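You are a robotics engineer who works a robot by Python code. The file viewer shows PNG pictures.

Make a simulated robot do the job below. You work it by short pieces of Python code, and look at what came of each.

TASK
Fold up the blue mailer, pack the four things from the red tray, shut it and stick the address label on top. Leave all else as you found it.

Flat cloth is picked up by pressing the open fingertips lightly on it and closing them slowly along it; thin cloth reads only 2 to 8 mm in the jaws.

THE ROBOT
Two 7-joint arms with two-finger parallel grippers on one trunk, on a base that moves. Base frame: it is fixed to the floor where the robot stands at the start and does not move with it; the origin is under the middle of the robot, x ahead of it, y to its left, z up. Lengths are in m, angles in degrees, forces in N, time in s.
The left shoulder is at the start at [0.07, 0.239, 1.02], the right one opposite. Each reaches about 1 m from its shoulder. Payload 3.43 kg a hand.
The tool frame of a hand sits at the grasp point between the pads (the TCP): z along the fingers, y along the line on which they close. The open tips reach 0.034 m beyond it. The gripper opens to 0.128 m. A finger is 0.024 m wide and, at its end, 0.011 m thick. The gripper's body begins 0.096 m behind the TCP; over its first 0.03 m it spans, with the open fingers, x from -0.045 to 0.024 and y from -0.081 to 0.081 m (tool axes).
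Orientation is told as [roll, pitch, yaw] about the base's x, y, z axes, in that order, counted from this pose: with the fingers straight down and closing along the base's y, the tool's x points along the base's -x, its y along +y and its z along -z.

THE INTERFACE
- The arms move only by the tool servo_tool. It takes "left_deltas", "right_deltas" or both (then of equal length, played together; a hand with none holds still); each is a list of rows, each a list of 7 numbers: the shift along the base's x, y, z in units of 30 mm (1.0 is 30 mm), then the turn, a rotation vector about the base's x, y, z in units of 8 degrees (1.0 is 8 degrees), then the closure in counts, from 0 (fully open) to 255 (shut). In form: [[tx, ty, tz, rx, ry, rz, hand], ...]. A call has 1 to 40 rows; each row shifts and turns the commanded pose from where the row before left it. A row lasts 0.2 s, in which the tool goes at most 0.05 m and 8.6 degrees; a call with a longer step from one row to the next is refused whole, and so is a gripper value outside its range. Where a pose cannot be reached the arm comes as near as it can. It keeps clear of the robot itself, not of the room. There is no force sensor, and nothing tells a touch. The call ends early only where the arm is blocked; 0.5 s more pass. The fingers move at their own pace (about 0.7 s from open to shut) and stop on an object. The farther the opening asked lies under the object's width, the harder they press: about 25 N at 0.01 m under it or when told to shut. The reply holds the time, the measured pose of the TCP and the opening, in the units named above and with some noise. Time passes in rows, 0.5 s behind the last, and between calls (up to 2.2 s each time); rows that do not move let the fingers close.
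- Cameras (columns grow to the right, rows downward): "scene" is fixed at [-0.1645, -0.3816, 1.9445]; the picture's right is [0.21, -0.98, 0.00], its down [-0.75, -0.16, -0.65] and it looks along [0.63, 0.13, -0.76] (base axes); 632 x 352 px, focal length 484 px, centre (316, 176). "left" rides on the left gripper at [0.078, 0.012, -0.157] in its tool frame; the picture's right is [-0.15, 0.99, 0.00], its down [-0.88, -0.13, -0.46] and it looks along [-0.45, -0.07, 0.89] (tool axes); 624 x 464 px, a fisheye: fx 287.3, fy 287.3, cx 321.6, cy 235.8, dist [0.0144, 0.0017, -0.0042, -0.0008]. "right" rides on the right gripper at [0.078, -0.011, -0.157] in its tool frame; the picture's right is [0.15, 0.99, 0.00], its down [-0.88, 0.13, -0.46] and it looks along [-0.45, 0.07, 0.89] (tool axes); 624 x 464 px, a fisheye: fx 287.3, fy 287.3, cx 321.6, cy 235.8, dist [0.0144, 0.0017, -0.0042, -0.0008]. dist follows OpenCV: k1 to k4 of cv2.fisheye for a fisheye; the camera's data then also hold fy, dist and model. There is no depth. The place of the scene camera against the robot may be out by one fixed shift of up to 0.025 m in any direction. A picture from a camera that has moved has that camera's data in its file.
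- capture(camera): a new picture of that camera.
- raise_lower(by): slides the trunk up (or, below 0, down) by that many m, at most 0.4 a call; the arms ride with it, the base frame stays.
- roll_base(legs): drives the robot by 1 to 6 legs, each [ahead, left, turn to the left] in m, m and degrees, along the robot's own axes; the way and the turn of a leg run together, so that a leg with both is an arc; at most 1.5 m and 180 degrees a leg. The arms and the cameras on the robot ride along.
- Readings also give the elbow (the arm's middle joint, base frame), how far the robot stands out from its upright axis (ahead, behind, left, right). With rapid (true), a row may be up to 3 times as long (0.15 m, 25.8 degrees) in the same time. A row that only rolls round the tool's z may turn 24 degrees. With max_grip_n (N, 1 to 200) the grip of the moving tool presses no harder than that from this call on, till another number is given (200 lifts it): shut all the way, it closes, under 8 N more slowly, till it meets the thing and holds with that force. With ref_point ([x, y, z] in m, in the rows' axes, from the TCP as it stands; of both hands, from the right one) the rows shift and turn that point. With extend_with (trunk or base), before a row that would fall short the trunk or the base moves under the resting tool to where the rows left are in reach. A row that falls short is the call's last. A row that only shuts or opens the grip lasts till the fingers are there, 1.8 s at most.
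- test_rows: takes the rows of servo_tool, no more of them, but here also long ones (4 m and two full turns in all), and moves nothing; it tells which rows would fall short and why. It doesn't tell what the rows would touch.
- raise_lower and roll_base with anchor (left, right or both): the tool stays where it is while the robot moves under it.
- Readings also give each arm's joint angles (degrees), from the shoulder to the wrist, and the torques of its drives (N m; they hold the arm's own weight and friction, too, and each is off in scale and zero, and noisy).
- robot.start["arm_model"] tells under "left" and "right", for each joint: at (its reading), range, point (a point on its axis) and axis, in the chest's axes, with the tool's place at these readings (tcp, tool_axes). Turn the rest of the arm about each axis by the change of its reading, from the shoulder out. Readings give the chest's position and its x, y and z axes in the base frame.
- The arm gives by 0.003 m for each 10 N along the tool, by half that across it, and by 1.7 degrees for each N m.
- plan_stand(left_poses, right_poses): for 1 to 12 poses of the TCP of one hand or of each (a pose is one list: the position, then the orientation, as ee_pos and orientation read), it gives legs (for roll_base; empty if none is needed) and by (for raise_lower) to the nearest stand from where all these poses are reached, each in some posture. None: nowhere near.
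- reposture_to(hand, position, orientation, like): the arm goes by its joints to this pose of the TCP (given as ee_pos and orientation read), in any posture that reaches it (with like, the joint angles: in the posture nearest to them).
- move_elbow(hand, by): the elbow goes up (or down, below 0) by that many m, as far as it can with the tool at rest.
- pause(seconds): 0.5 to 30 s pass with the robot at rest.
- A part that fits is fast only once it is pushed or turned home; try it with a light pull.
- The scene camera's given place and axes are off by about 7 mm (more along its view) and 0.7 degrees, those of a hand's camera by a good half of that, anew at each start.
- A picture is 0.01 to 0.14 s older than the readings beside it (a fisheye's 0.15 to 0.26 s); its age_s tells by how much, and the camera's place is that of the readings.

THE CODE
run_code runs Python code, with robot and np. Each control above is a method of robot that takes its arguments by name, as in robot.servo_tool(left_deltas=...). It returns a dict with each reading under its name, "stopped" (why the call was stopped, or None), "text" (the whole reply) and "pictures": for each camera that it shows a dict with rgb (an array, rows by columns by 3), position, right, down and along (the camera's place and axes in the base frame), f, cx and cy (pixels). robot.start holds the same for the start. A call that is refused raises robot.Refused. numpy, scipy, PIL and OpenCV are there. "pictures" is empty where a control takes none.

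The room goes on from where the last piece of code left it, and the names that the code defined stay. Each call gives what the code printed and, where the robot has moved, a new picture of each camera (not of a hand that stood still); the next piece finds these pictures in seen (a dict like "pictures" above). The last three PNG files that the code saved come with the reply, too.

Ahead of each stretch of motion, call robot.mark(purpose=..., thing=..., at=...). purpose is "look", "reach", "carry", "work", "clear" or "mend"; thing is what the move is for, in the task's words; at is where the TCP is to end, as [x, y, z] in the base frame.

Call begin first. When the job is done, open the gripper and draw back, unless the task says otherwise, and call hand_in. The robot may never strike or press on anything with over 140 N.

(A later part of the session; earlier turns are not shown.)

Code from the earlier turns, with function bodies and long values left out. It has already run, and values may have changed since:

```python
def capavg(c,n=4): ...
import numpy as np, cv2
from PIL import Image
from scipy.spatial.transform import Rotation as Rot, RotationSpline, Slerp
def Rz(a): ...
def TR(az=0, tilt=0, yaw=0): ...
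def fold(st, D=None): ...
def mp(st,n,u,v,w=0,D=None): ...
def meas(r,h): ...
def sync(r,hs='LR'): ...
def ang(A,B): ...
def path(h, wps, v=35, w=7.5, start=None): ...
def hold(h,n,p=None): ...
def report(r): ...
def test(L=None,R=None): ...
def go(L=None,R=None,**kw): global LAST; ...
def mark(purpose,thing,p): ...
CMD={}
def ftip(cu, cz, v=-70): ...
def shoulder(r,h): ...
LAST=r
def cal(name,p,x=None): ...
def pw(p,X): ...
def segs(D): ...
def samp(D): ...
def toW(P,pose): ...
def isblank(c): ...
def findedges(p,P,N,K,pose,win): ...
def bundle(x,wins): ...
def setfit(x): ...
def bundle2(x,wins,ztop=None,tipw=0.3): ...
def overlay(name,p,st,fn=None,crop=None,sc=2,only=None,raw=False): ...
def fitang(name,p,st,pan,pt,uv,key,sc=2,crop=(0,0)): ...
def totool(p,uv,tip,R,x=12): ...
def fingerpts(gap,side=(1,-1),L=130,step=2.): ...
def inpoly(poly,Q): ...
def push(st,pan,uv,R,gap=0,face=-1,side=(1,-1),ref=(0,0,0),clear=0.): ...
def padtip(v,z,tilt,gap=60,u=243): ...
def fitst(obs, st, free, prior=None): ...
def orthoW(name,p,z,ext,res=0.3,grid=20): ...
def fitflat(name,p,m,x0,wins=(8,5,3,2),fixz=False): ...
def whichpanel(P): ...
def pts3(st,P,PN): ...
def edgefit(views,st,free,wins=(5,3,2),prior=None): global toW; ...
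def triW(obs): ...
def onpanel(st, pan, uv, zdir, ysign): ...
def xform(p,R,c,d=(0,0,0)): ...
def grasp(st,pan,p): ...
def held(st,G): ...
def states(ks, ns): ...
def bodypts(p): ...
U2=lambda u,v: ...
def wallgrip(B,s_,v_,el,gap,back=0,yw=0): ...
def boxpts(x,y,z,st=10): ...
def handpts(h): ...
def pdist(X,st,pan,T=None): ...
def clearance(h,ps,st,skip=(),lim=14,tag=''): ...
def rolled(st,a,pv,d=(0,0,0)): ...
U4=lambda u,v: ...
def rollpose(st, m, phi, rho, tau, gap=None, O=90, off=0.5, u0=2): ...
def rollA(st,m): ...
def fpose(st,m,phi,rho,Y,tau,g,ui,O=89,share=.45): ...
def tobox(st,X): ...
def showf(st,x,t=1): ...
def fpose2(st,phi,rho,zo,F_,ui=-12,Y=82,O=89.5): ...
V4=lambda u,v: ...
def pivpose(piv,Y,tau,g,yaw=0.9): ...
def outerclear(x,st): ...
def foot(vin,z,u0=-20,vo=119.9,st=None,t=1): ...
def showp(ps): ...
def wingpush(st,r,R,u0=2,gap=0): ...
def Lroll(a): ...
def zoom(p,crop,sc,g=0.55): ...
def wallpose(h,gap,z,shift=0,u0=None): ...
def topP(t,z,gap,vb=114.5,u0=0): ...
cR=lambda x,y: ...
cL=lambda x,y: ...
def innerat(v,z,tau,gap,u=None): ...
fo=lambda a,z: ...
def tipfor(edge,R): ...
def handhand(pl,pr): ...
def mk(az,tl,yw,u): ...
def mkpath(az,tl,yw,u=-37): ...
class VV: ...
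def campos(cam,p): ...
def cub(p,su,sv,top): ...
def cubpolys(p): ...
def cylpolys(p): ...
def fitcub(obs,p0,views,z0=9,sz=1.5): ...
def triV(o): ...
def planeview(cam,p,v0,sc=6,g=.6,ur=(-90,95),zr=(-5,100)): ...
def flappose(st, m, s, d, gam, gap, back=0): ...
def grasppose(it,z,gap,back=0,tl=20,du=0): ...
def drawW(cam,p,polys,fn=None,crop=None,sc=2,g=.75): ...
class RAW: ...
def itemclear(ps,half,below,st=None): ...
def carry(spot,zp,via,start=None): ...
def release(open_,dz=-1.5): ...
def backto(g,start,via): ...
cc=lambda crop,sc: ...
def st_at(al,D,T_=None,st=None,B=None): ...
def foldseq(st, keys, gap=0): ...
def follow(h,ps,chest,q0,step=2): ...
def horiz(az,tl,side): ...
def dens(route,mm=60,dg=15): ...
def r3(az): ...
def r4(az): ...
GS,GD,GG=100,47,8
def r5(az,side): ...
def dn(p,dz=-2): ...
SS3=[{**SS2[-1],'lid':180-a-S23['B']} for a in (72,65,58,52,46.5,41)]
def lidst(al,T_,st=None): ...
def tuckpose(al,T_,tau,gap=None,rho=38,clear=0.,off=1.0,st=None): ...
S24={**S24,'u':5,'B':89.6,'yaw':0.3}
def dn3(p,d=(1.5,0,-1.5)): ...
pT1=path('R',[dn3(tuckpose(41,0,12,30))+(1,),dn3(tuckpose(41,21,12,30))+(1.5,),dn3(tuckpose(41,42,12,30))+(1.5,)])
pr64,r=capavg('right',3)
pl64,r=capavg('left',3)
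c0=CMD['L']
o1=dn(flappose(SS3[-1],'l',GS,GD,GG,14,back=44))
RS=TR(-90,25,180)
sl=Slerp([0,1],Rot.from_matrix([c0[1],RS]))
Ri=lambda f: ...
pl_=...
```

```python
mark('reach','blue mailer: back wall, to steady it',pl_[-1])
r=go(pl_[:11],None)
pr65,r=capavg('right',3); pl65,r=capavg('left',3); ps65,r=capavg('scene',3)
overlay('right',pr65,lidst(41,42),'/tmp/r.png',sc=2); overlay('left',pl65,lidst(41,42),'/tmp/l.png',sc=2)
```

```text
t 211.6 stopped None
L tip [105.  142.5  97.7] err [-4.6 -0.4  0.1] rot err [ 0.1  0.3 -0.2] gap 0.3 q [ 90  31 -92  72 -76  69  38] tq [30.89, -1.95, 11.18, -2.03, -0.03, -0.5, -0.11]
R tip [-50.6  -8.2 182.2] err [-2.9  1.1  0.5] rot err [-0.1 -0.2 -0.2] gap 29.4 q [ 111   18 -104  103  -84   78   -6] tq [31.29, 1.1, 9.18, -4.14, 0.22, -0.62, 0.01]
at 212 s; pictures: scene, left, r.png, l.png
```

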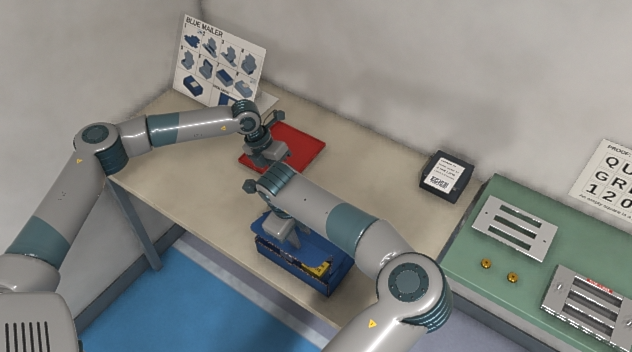

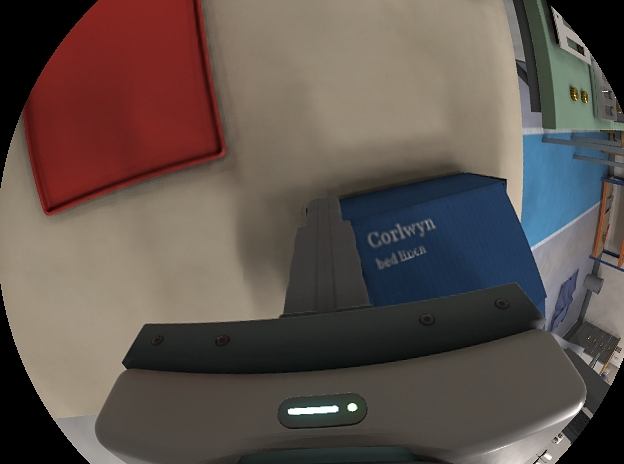

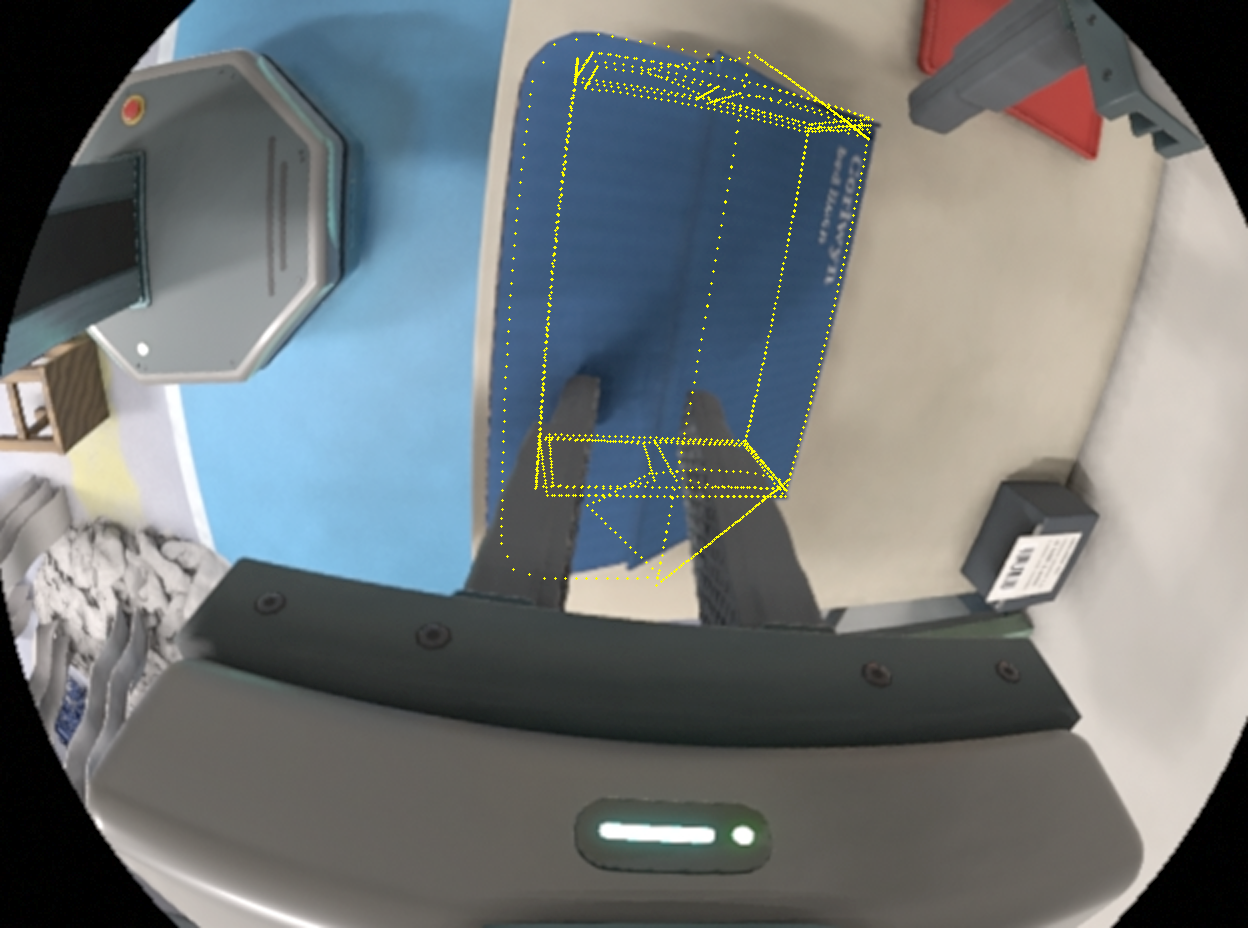

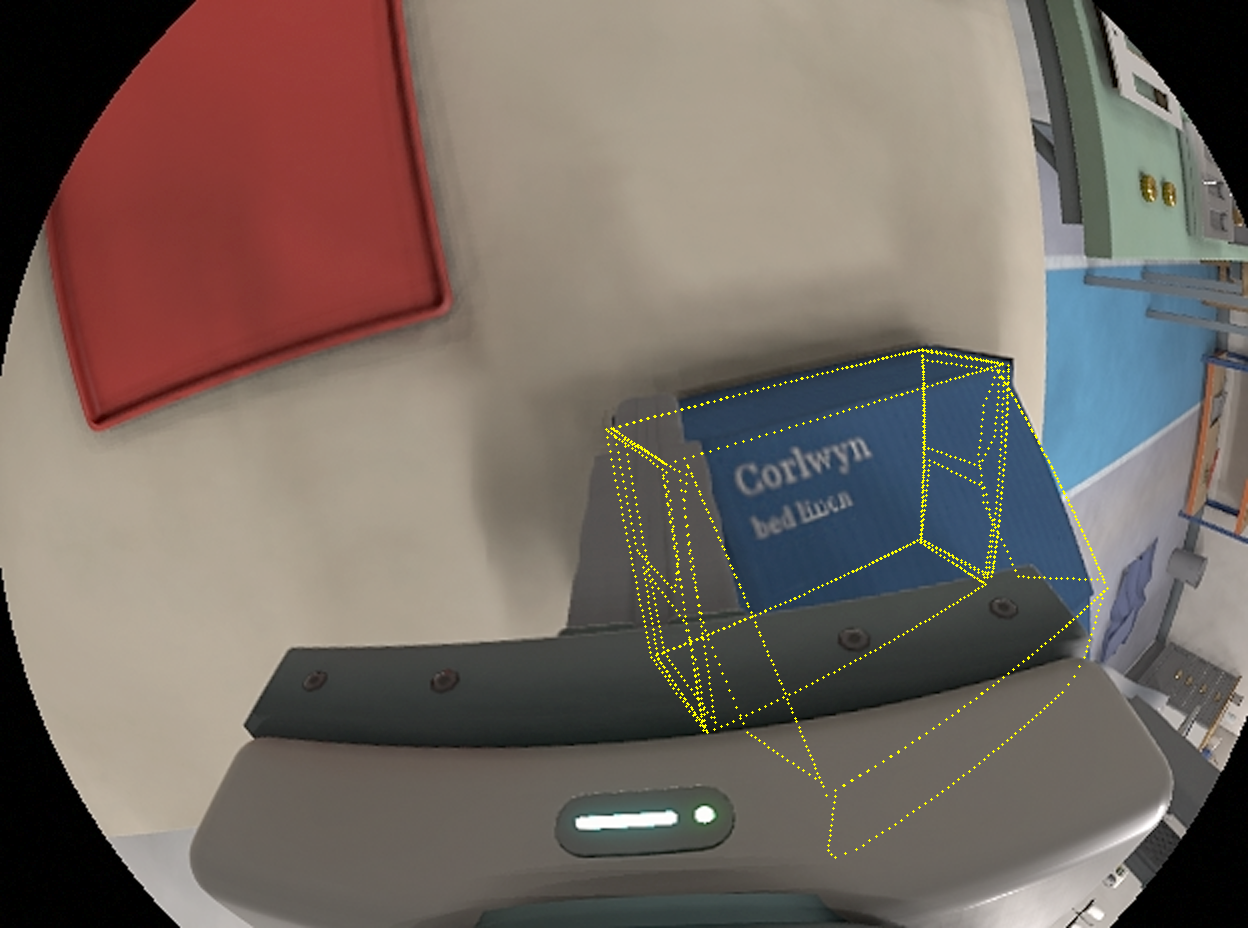

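```python
obs=[('right',pr65,'lid',(298.5,106.8,-1.4),cR(719,52)),('right',pr65,'lid',(298.5,-106.8,-1.4),cR(630,569)),('right',pr65,'B',(149.1,115,-1.4),cR(879,124)),
('left',pl65,'B',(149.1,-115,-1.4),cR(1013,359)),('left',pl65,'B',(76.4,-115,-1.4),cR(924,344)),('left',pl65,'lid',(298.5,-106.8,-1.4),cR(1092,596))]
s_=fitst(obs,lidst(38,32),['u','v','yaw','B','lid'],prior={'B':2})
print(180-s_['B']-s_['lid'])
q=cal('right',pr65)
for T_ in (15,22,28,34,40):
    X=np.array([mp({**s_,'T':T_},'T',365.9,v) for v in np.linspace(-84,84,30)]); uv=pw(q,X)*2+.5; print(T_,np.round(np.interp(300,uv[::-1,1],uv[::-1,0])))
tipR=meas(LAST,'R'); Rp,tp=fold({**s_,'T':30})[1]['T']; print(np.round((tipR[0]+tipR[1]@[0,-20,0]-tp)@Rp,1))
overlay('right',pr65,{**s_,'T':30},'/tmp/r.png',sc=2); overlay('scene',ps65,{**s_,'T':30},'/tmp/s.png',crop=(215,150,405,330),sc=6)
```

```text
{'u': 8.4, 'v': 15.6, 'yaw': -0.4, 'B': 91.0, 'lid': 54.2} [ 0.2  0.3  0.4 -0.2 -1.4  2.6 -4.8  1.1 -2.1  0.4 -2.1 -1.3  0.7]
34.8
15 497.0
22 490.0
28 487.0
34 486.0
40 487.0
[330.3 -24.4 -10.5]
at 212 s; pictures: r.png, s.png
```

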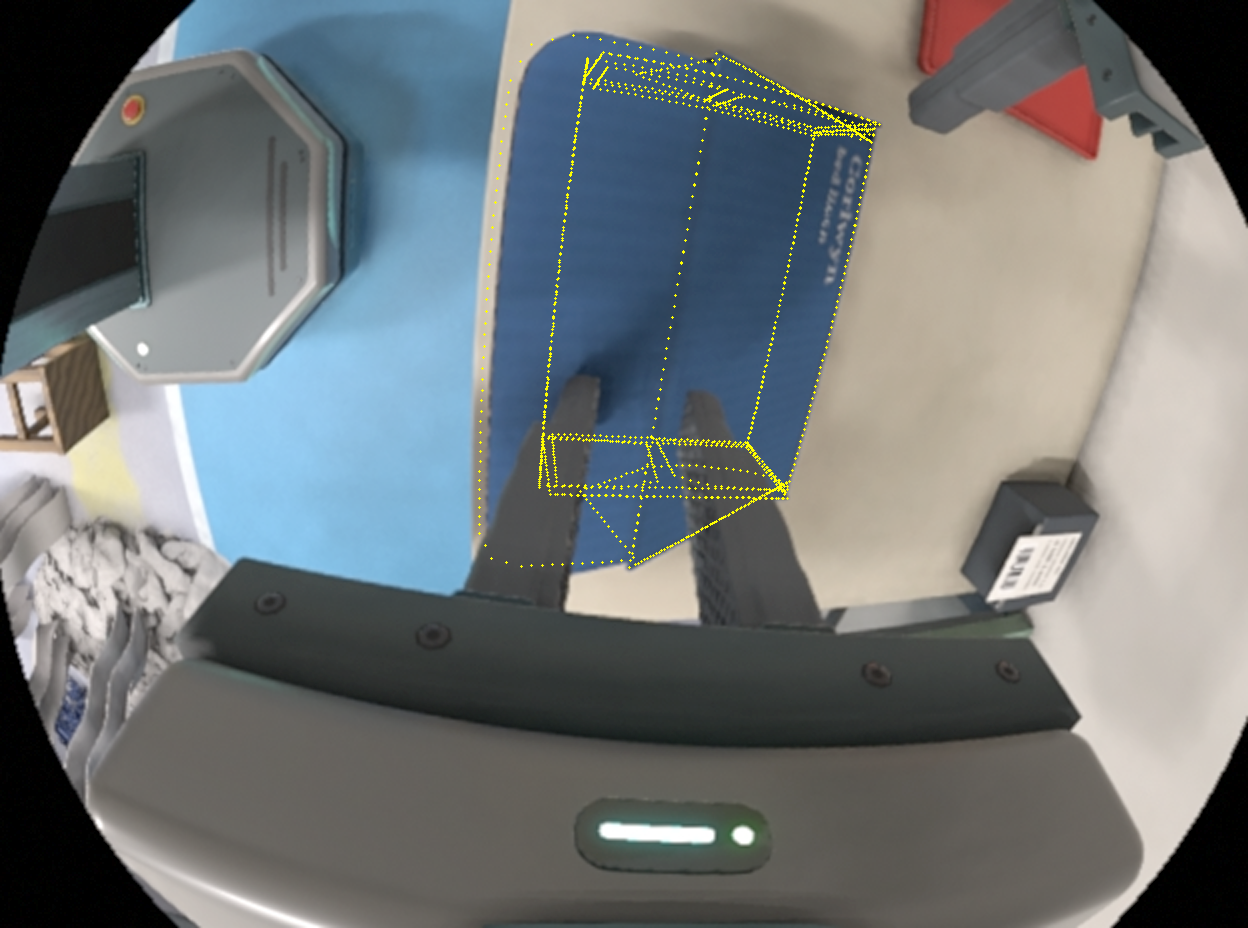

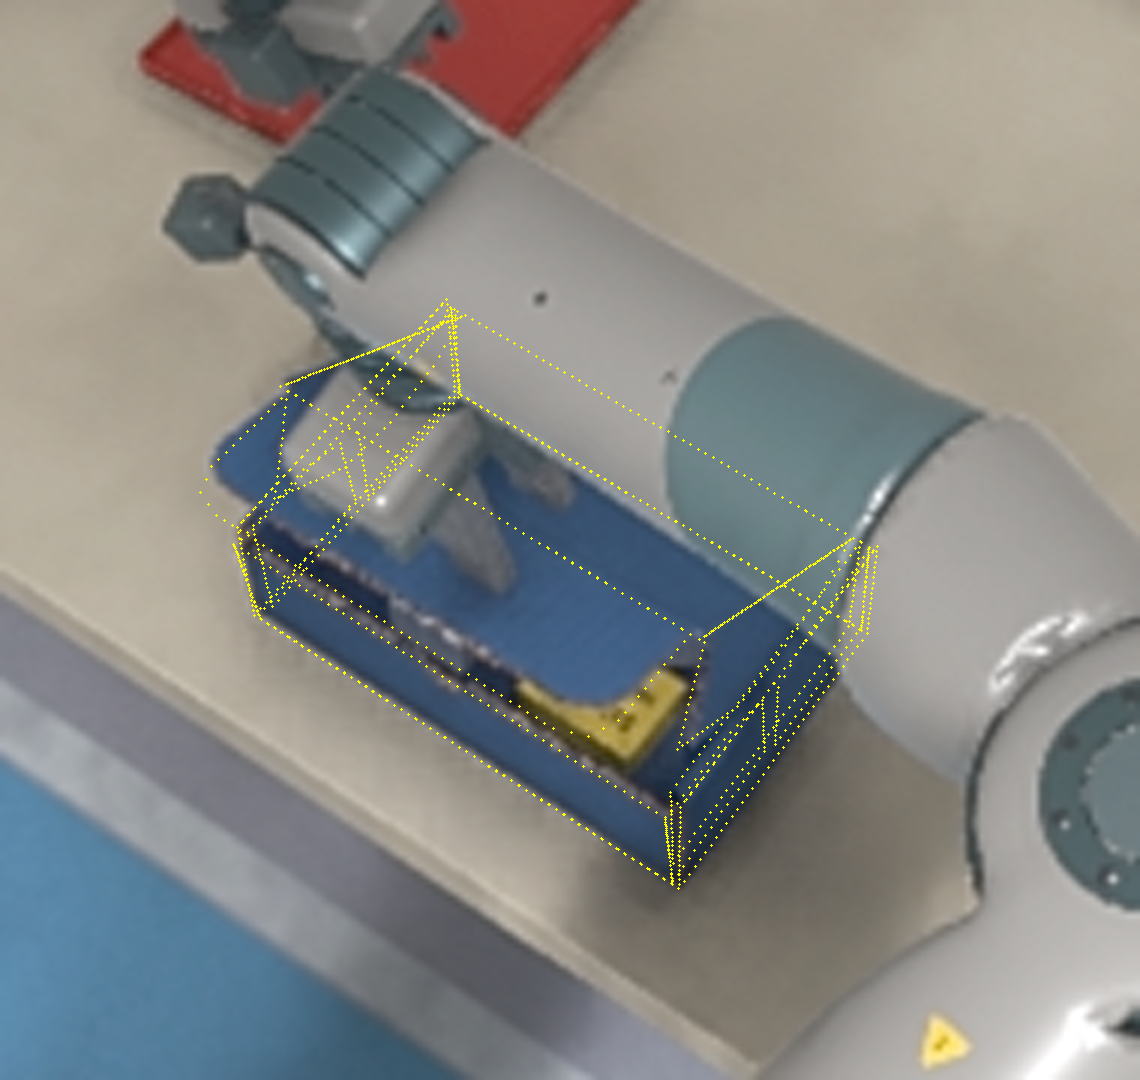

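```python
S25={**S24,'u':8,'v':15.6,'yaw':-0.1,'B':90.5}
RS=Rz(-0.1)@TR(-90,25,180)
pl_=path('L',[((119,52,72),RS,0,2.8),((112,-9,59),RS,0,2),((101,-13,57),RS,0,1.6)],w=8.3)
tp_=lambda al,T_,tau,gap=None,rho=52,clear=0.,d=(2,0,-1.5): dn3(tuckpose(al,T_,tau,gap,rho=rho,clear=clear,st=S25),d)
pr_=path('R',[tp_(35.5,18,12,30,rho=38,clear=5)+(1,),tp_(35.5,18,10,38,rho=52,clear=4)+(1.5,)])
pr_=hold('R',len(pl_)-len(pr_))+pr_; showp(pr_[-3:]); print(np.round(CMD['R'][0],1))
test(pl_,pr_); print(handhand(pl_,pr_))
mark('reach','blue mailer: back wall, to steady it',pl_[-1])
r=go(pl_,pr_)
pr66,r=capavg('right',3); pl66,r=capavg('left',3); ps66,r=capavg('scene',3)
overlay('right',pr66,lidst(35.5,18,S25),'/tmp/r.png',sc=2); overlay('left',pl66,lidst(35.5,18,S25),'/tmp/l.png',sc=2); overlay('scene',ps66,lidst(35.5,18,S25),'/tmp/s.png',crop=(215,150,405,330),sc=6)
```

```text
[-49.5  -9.3 188. ] z [ 0.21 -0.   -0.98] y [ 0.98 -0.    0.21] g 30.0
[-53.2  -9.3 190.7] z [ 0.19 -0.   -0.98] y [ 0.98 -0.    0.19] g 33.6
[-59.6  -9.3 191.8] z [ 0.17 -0.   -0.98] y [ 0.98 -0.    0.17] g 38.0
[-47.7  -9.3 181.6]
7 rows: every row is in reach
[114, 101, 94, 85, 87, 82, 79]
t 213.5 stopped None
L tip [ 97.5 -13.9  59.4] err [-3.5 -0.9  2.4] rot err [ 0.3 -0.   0.1] gap 0.3 q [ 87  13 -92  59 -73  69  41] tq [32.81, -1.46, 9.93, -1.25, 0.09, -0.45, -0.06]
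R tip [-60.1 -10.3 193.8] err [-0.5 -1.   2. ] rot err [ 0.1 -0.2 -0.3] gap 38.0 q [ 112   18 -103  103  -81   79   -7] tq [32.03, 0.19, 9.92, -3.55, 0.41, -0.04, -0.13]
at 213 s; pictures: scene, right, left, r.png, l.png, s.png
```

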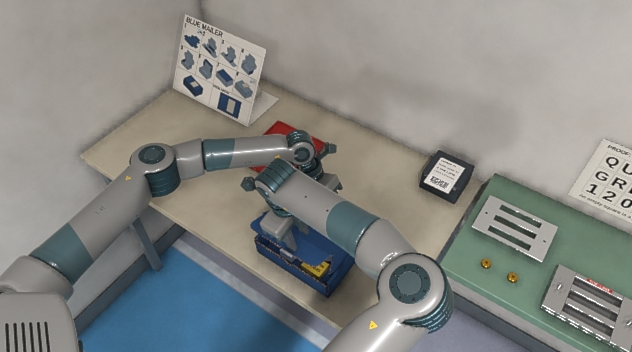

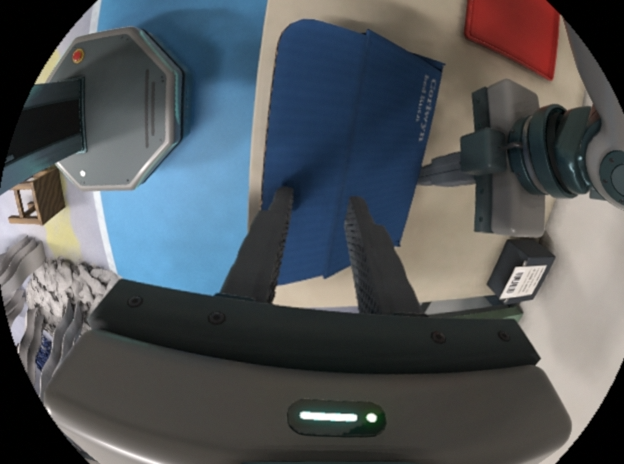

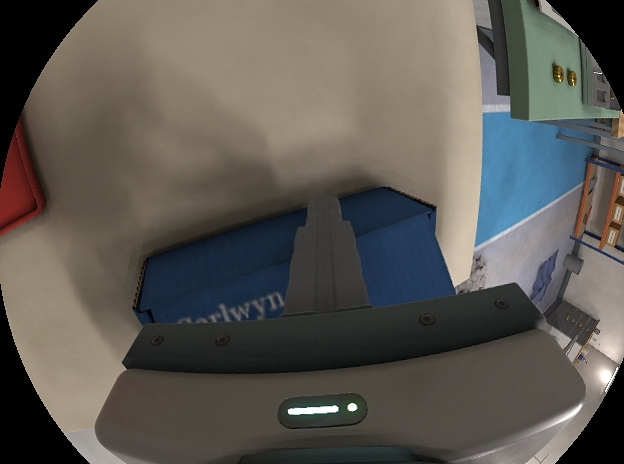

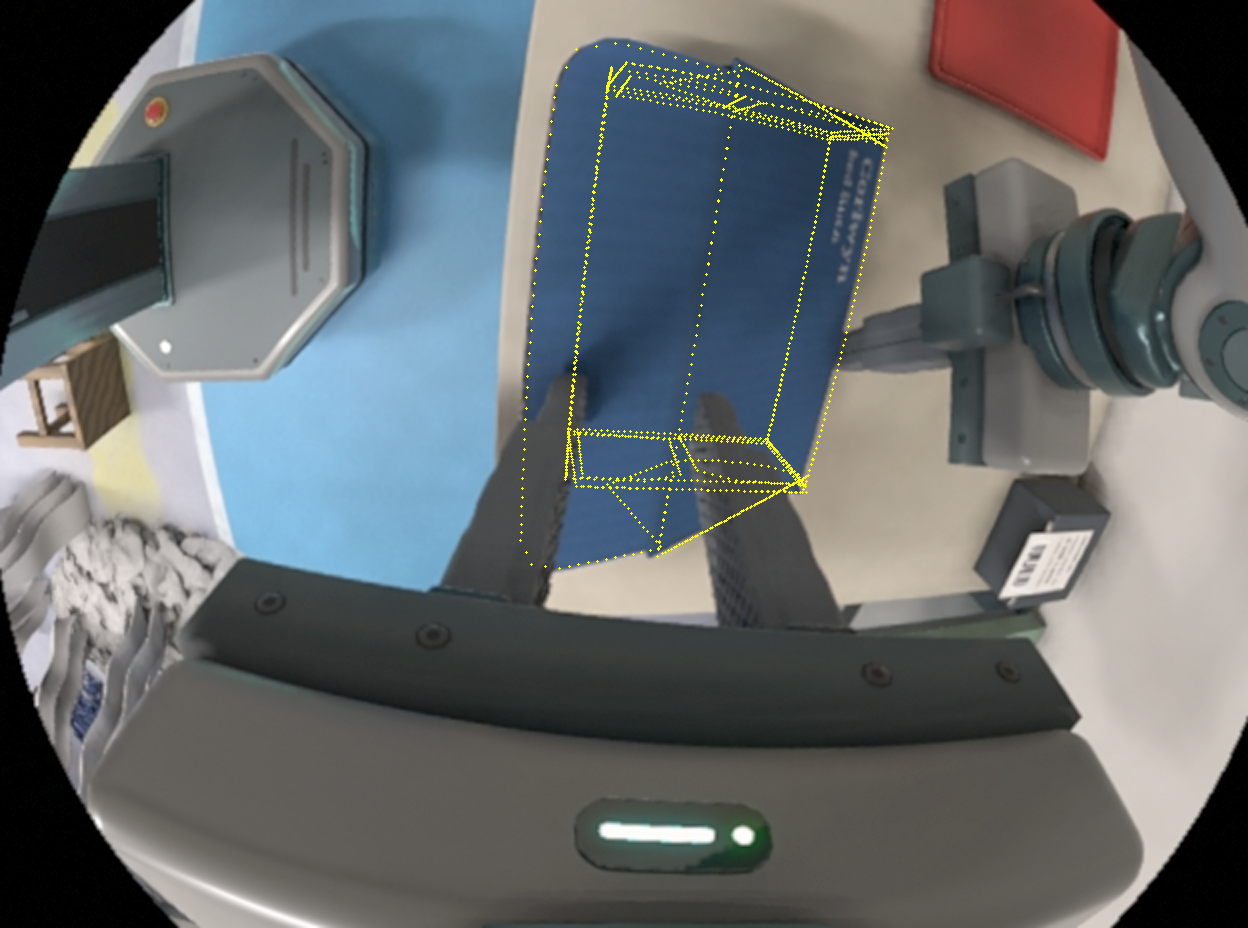

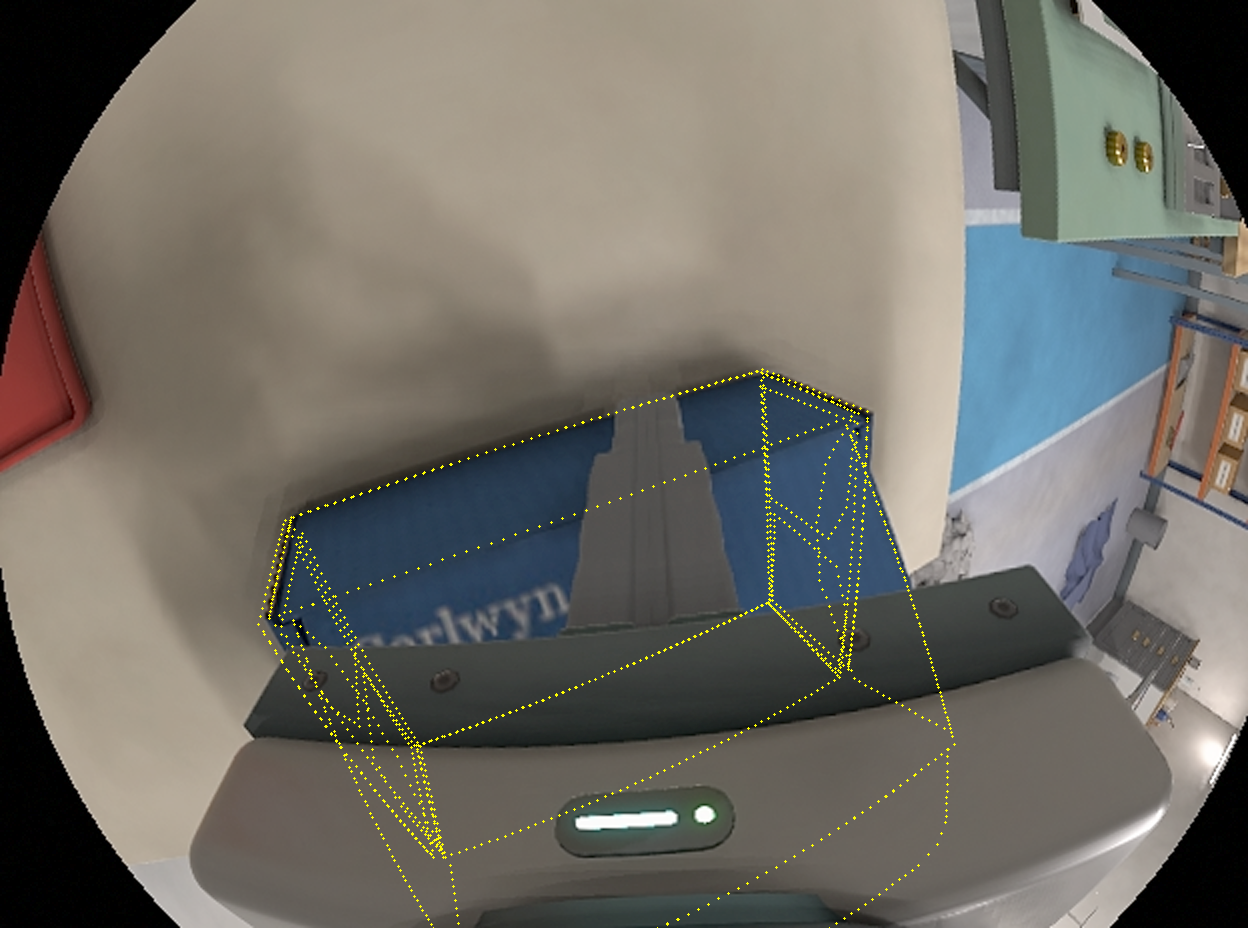

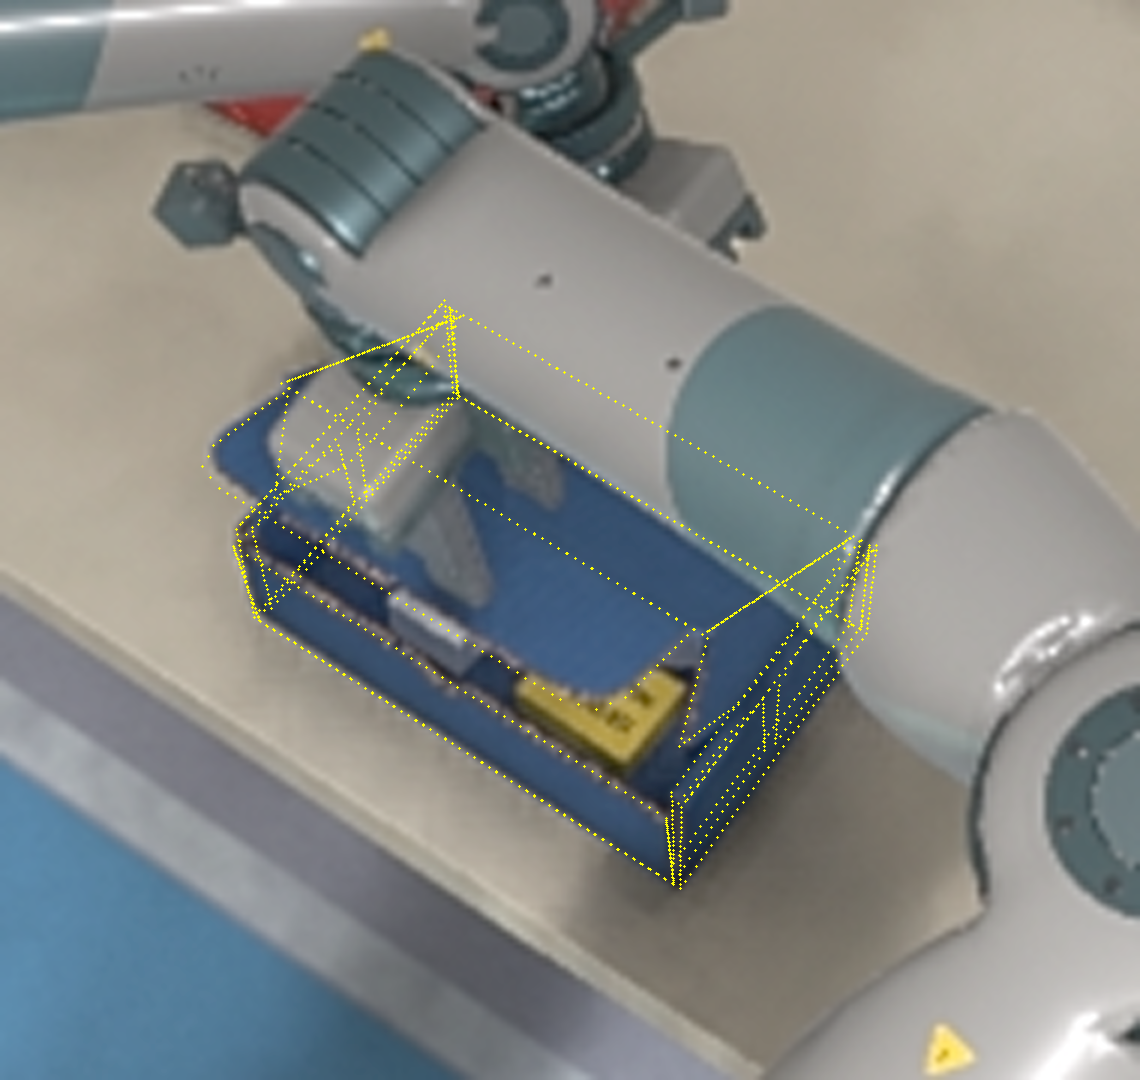

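```python
import inspect
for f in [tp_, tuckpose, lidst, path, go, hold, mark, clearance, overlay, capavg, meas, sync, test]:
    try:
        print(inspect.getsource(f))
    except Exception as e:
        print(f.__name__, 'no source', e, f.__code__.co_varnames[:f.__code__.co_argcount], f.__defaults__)
print(S25)
print(CMD)
```

```text
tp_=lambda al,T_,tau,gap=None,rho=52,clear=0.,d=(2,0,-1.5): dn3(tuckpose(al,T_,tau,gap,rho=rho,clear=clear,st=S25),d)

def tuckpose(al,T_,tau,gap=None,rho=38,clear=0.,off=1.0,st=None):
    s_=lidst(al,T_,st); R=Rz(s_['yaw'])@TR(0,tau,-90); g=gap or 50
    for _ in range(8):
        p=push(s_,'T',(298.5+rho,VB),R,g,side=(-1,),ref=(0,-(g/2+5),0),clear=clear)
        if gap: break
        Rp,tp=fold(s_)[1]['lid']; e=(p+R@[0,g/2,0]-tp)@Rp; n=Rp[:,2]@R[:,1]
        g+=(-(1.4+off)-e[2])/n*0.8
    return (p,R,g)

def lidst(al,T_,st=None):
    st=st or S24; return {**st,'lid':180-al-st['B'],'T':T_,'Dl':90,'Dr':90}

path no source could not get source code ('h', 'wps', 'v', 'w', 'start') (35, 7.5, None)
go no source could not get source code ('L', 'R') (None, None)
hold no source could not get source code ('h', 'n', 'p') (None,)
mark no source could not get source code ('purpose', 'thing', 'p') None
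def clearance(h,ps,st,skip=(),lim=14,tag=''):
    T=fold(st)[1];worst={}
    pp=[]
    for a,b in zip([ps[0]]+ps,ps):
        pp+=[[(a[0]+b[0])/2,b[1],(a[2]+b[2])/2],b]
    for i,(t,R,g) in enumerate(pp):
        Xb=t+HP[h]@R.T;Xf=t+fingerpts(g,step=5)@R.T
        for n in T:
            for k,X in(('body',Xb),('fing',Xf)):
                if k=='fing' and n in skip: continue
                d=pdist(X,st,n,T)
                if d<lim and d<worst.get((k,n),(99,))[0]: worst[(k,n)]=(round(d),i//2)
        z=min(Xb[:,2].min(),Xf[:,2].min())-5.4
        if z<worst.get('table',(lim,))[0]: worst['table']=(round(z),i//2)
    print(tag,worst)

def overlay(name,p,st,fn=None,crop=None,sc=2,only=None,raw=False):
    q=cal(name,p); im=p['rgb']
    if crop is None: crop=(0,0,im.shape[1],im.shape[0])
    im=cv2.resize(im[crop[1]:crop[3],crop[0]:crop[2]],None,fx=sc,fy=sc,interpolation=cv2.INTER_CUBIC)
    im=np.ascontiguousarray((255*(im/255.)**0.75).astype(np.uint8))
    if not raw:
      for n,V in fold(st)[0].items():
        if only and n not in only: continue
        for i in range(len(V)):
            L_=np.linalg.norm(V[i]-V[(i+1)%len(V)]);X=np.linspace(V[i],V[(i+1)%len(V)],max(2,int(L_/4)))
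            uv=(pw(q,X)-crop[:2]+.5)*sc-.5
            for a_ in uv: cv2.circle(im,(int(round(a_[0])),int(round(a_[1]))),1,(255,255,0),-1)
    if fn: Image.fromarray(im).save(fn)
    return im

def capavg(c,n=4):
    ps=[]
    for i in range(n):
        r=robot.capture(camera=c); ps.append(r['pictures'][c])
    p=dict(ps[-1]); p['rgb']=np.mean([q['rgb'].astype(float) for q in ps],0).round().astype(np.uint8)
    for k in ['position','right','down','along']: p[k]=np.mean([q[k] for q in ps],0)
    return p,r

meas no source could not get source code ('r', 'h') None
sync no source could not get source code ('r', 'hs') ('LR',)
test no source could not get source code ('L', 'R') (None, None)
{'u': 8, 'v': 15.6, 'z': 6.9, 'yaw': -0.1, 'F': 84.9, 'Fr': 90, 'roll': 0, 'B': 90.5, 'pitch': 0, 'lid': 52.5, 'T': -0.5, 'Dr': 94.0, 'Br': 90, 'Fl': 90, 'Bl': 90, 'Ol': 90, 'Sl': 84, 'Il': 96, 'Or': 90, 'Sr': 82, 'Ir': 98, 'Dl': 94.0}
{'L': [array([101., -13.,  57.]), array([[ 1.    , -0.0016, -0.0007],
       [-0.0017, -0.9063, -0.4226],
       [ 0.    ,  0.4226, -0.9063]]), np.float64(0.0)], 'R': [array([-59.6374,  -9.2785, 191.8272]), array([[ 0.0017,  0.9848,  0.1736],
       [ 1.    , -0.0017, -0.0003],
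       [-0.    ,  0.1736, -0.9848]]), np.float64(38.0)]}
at 213 s; pictures: none, as the robot has not moved
```

```python
st=lidst(35.5,16,S25)
pS,r=capavg('scene',4); pR,r=capavg('right',3); pL,r=capavg('left',3)
overlay('scene',pS,st,'a.png',crop=(120,60,440,300),sc=4)
overlay('right',pR,st,'b.png',sc=2)
overlay('left',pL,st,'c.png',sc=2)
print(meas(r,'R'),meas(r,'L'))
for al,T,tau,g in [(35.5,18,10,38),(36,45,12,40),(37,70,15,45),(36,92,18,50),(33,108,20,52),(28,108,20,None),(22,108,20,None)]:
    p=tp_(al,T,tau,g); print(al,T,tau,np.round(p[0],1),round(p[2],1))
```

```text
Traceback (most recent call last):
  File "code157", line 7, in <module>
    print(meas(r,'R'),meas(r,'L'))
          ~~~~^^^^^^^
KeyError: 'right_orientation'
at 213 s; pictures: a.png, b.png, c.png
```

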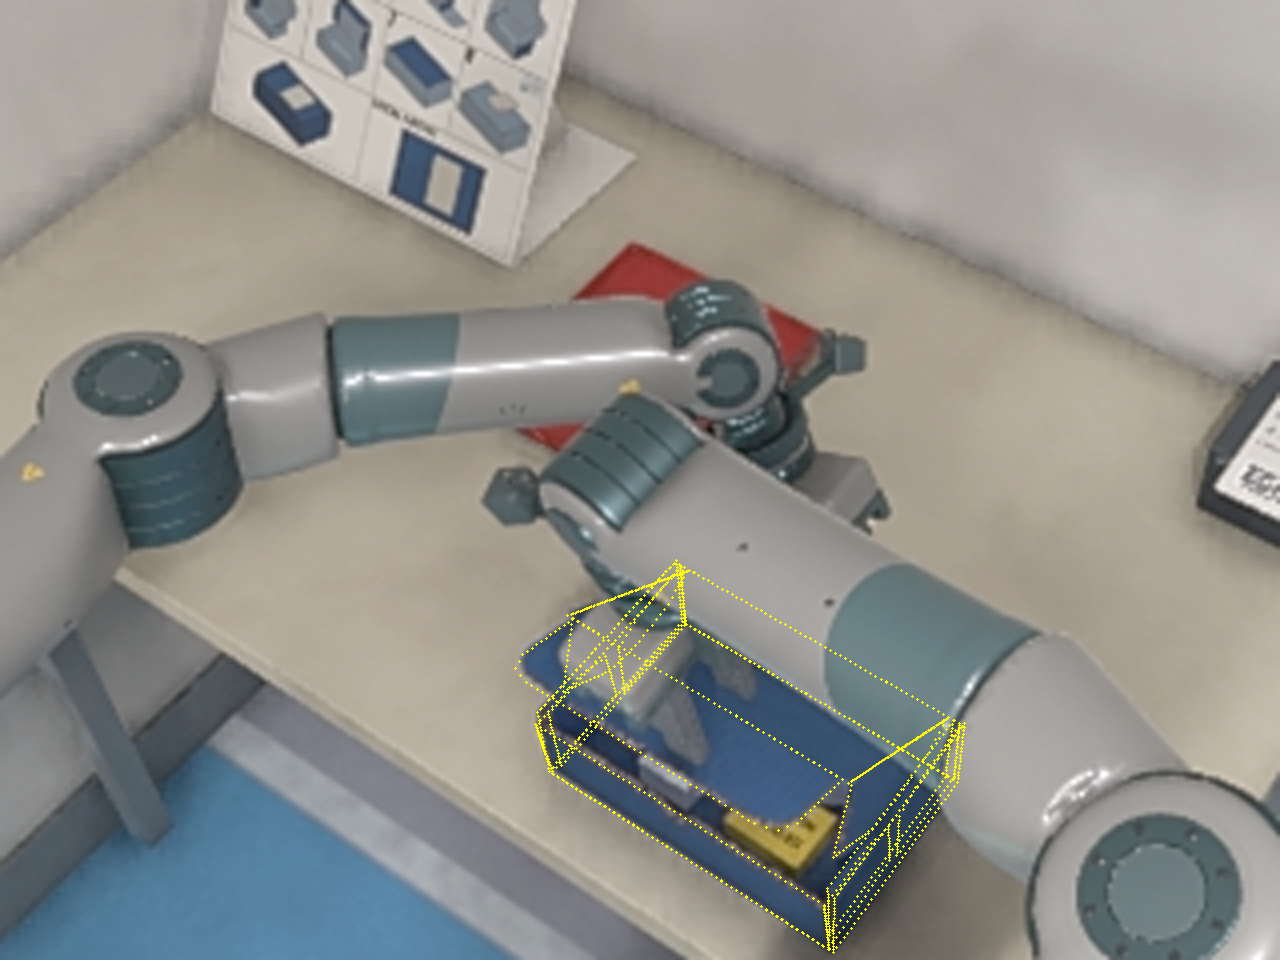

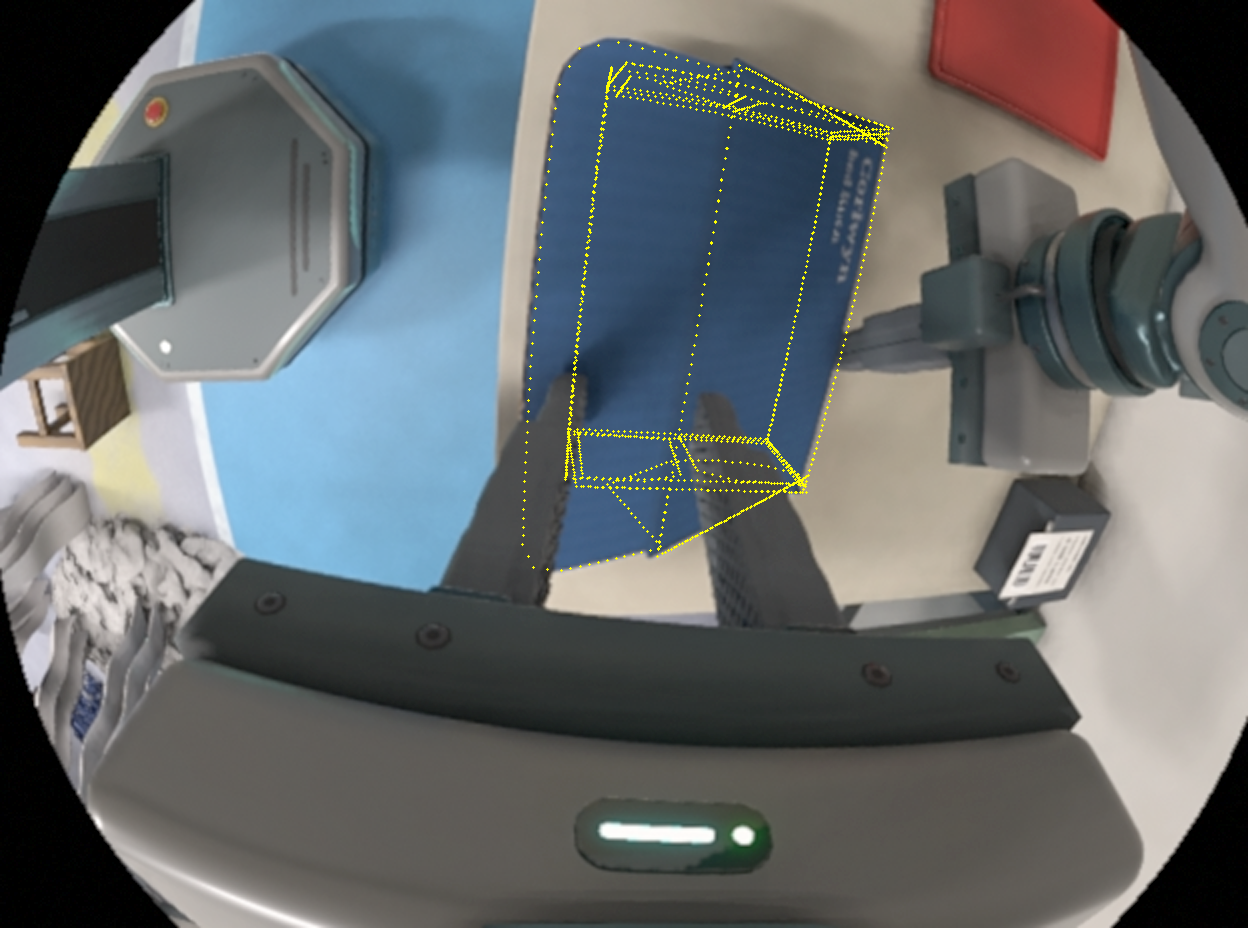

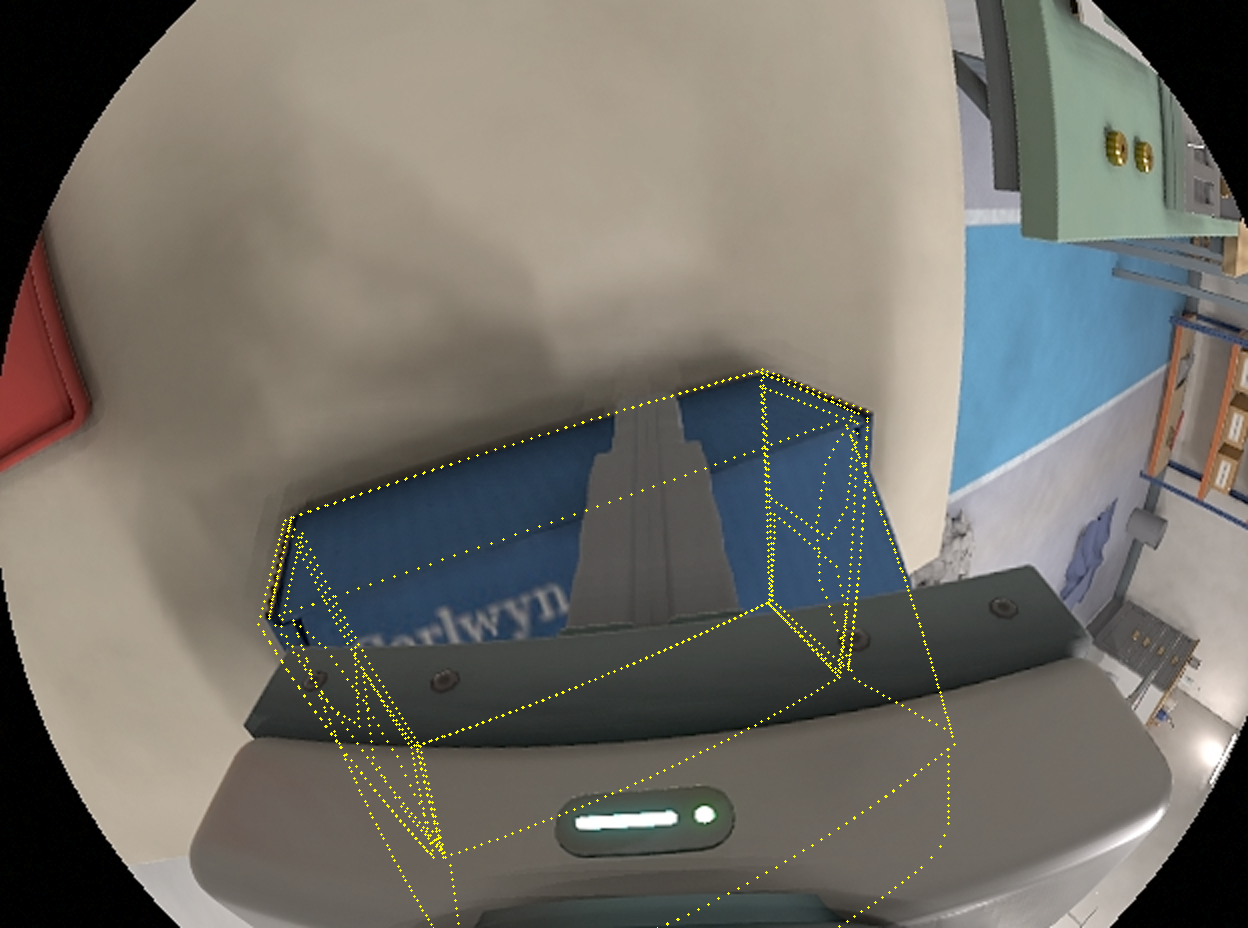

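```python
from PIL import ImageDraw
def side(states,fn,sc=3,W=(-130,130),Z=(0,260),cols=4):
    tiles=[]
    for lab,st,p in states:
        im=Image.new('RGB',(int((W[1]-W[0])*sc/1.5),int((Z[1]-Z[0])*sc/1.5)),'white');d=ImageDraw.Draw(im);s=sc/1.5
        P=lambda X:((X[0]-W[0])*s,(Z[1]-X[2])*s)
        V=fold(st)[0]
        for n in V:
            c={'lid':'blue','T':'red','F':'black','B':'black','Dr':'green'}.get(n)
            if c: d.line([P(x) for x in V[n]]+[P(V[n][0])],fill=c,width=2)
        t,R,g=p
        for sg in(1,-1):
            q=[t+R@np.array([0,sg*y,z]) for y,z in[(g/2,0),(g/2+10.5,0),(g/2+12,-130),(g/2,-130)]]
            d.polygon([P(x) for x in q],outline='gray')
        d.text((5,5),lab,fill='black')
        for z in range(0,260,20): d.text((0,(Z[1]-z)*s-6),str(z),fill='gray')
        tiles.append(np.array(im))
    while len(tiles)%cols: tiles.append(np.full_like(tiles[0],255))
    Image.fromarray(np.vstack([np.hstack(tiles[i:i+cols]) for i in range(0,len(tiles),cols)])).save(fn)
SS=[]
for al,T,tau,g in [(35.5,18,10,38),(36,45,12,40),(37,70,15,45),(36,92,18,50),(33,108,20,52),(28,108,20,None),(22,108,20,None),(15,103,10,None)]:
    p=tp_(al,T,tau,g); print(al,T,tau,np.round(p[0],1),round(p[2],1)); SS.append((f'{al},{T}',lidst(al,T,S25),p))
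side(SS,'a.png')
print(list(fold(S25)[0].keys()))
```

```text
35.5 18 10 [-60.8  -9.3 188. ] 38
36 45 12 [-62.3  -9.3 164.2] 40
37 70 15 [-52.1  -9.3 148.9] 45
36 92 18 [-39.1  -9.3 134.3] 50
33 108 20 [-28.8  -9.3 121.1] 52
28 108 20 [-24.3  -9.3 111.1] 67.0
22 108 20 [-22.   -9.3  97.1] 75.1
15 103 10 [-0.4 -9.4 76.6] 123.8
['base', 'F', 'Fl', 'Fr', 'B', 'Bl', 'Br', 'lid', 'T', 'Dl', 'Ol', 'Sl', 'Il', 'Dr', 'Or', 'Sr', 'Ir']
at 213 s; pictures: none, as the robot has not moved
```

```python
side(SS,'side1.png')
import os; print(os.getcwd(), os.path.getsize('side1.png'))
```

```text
/workdir/runs/start0 41625
at 213 s; pictures: none, as the robot has not moved
```

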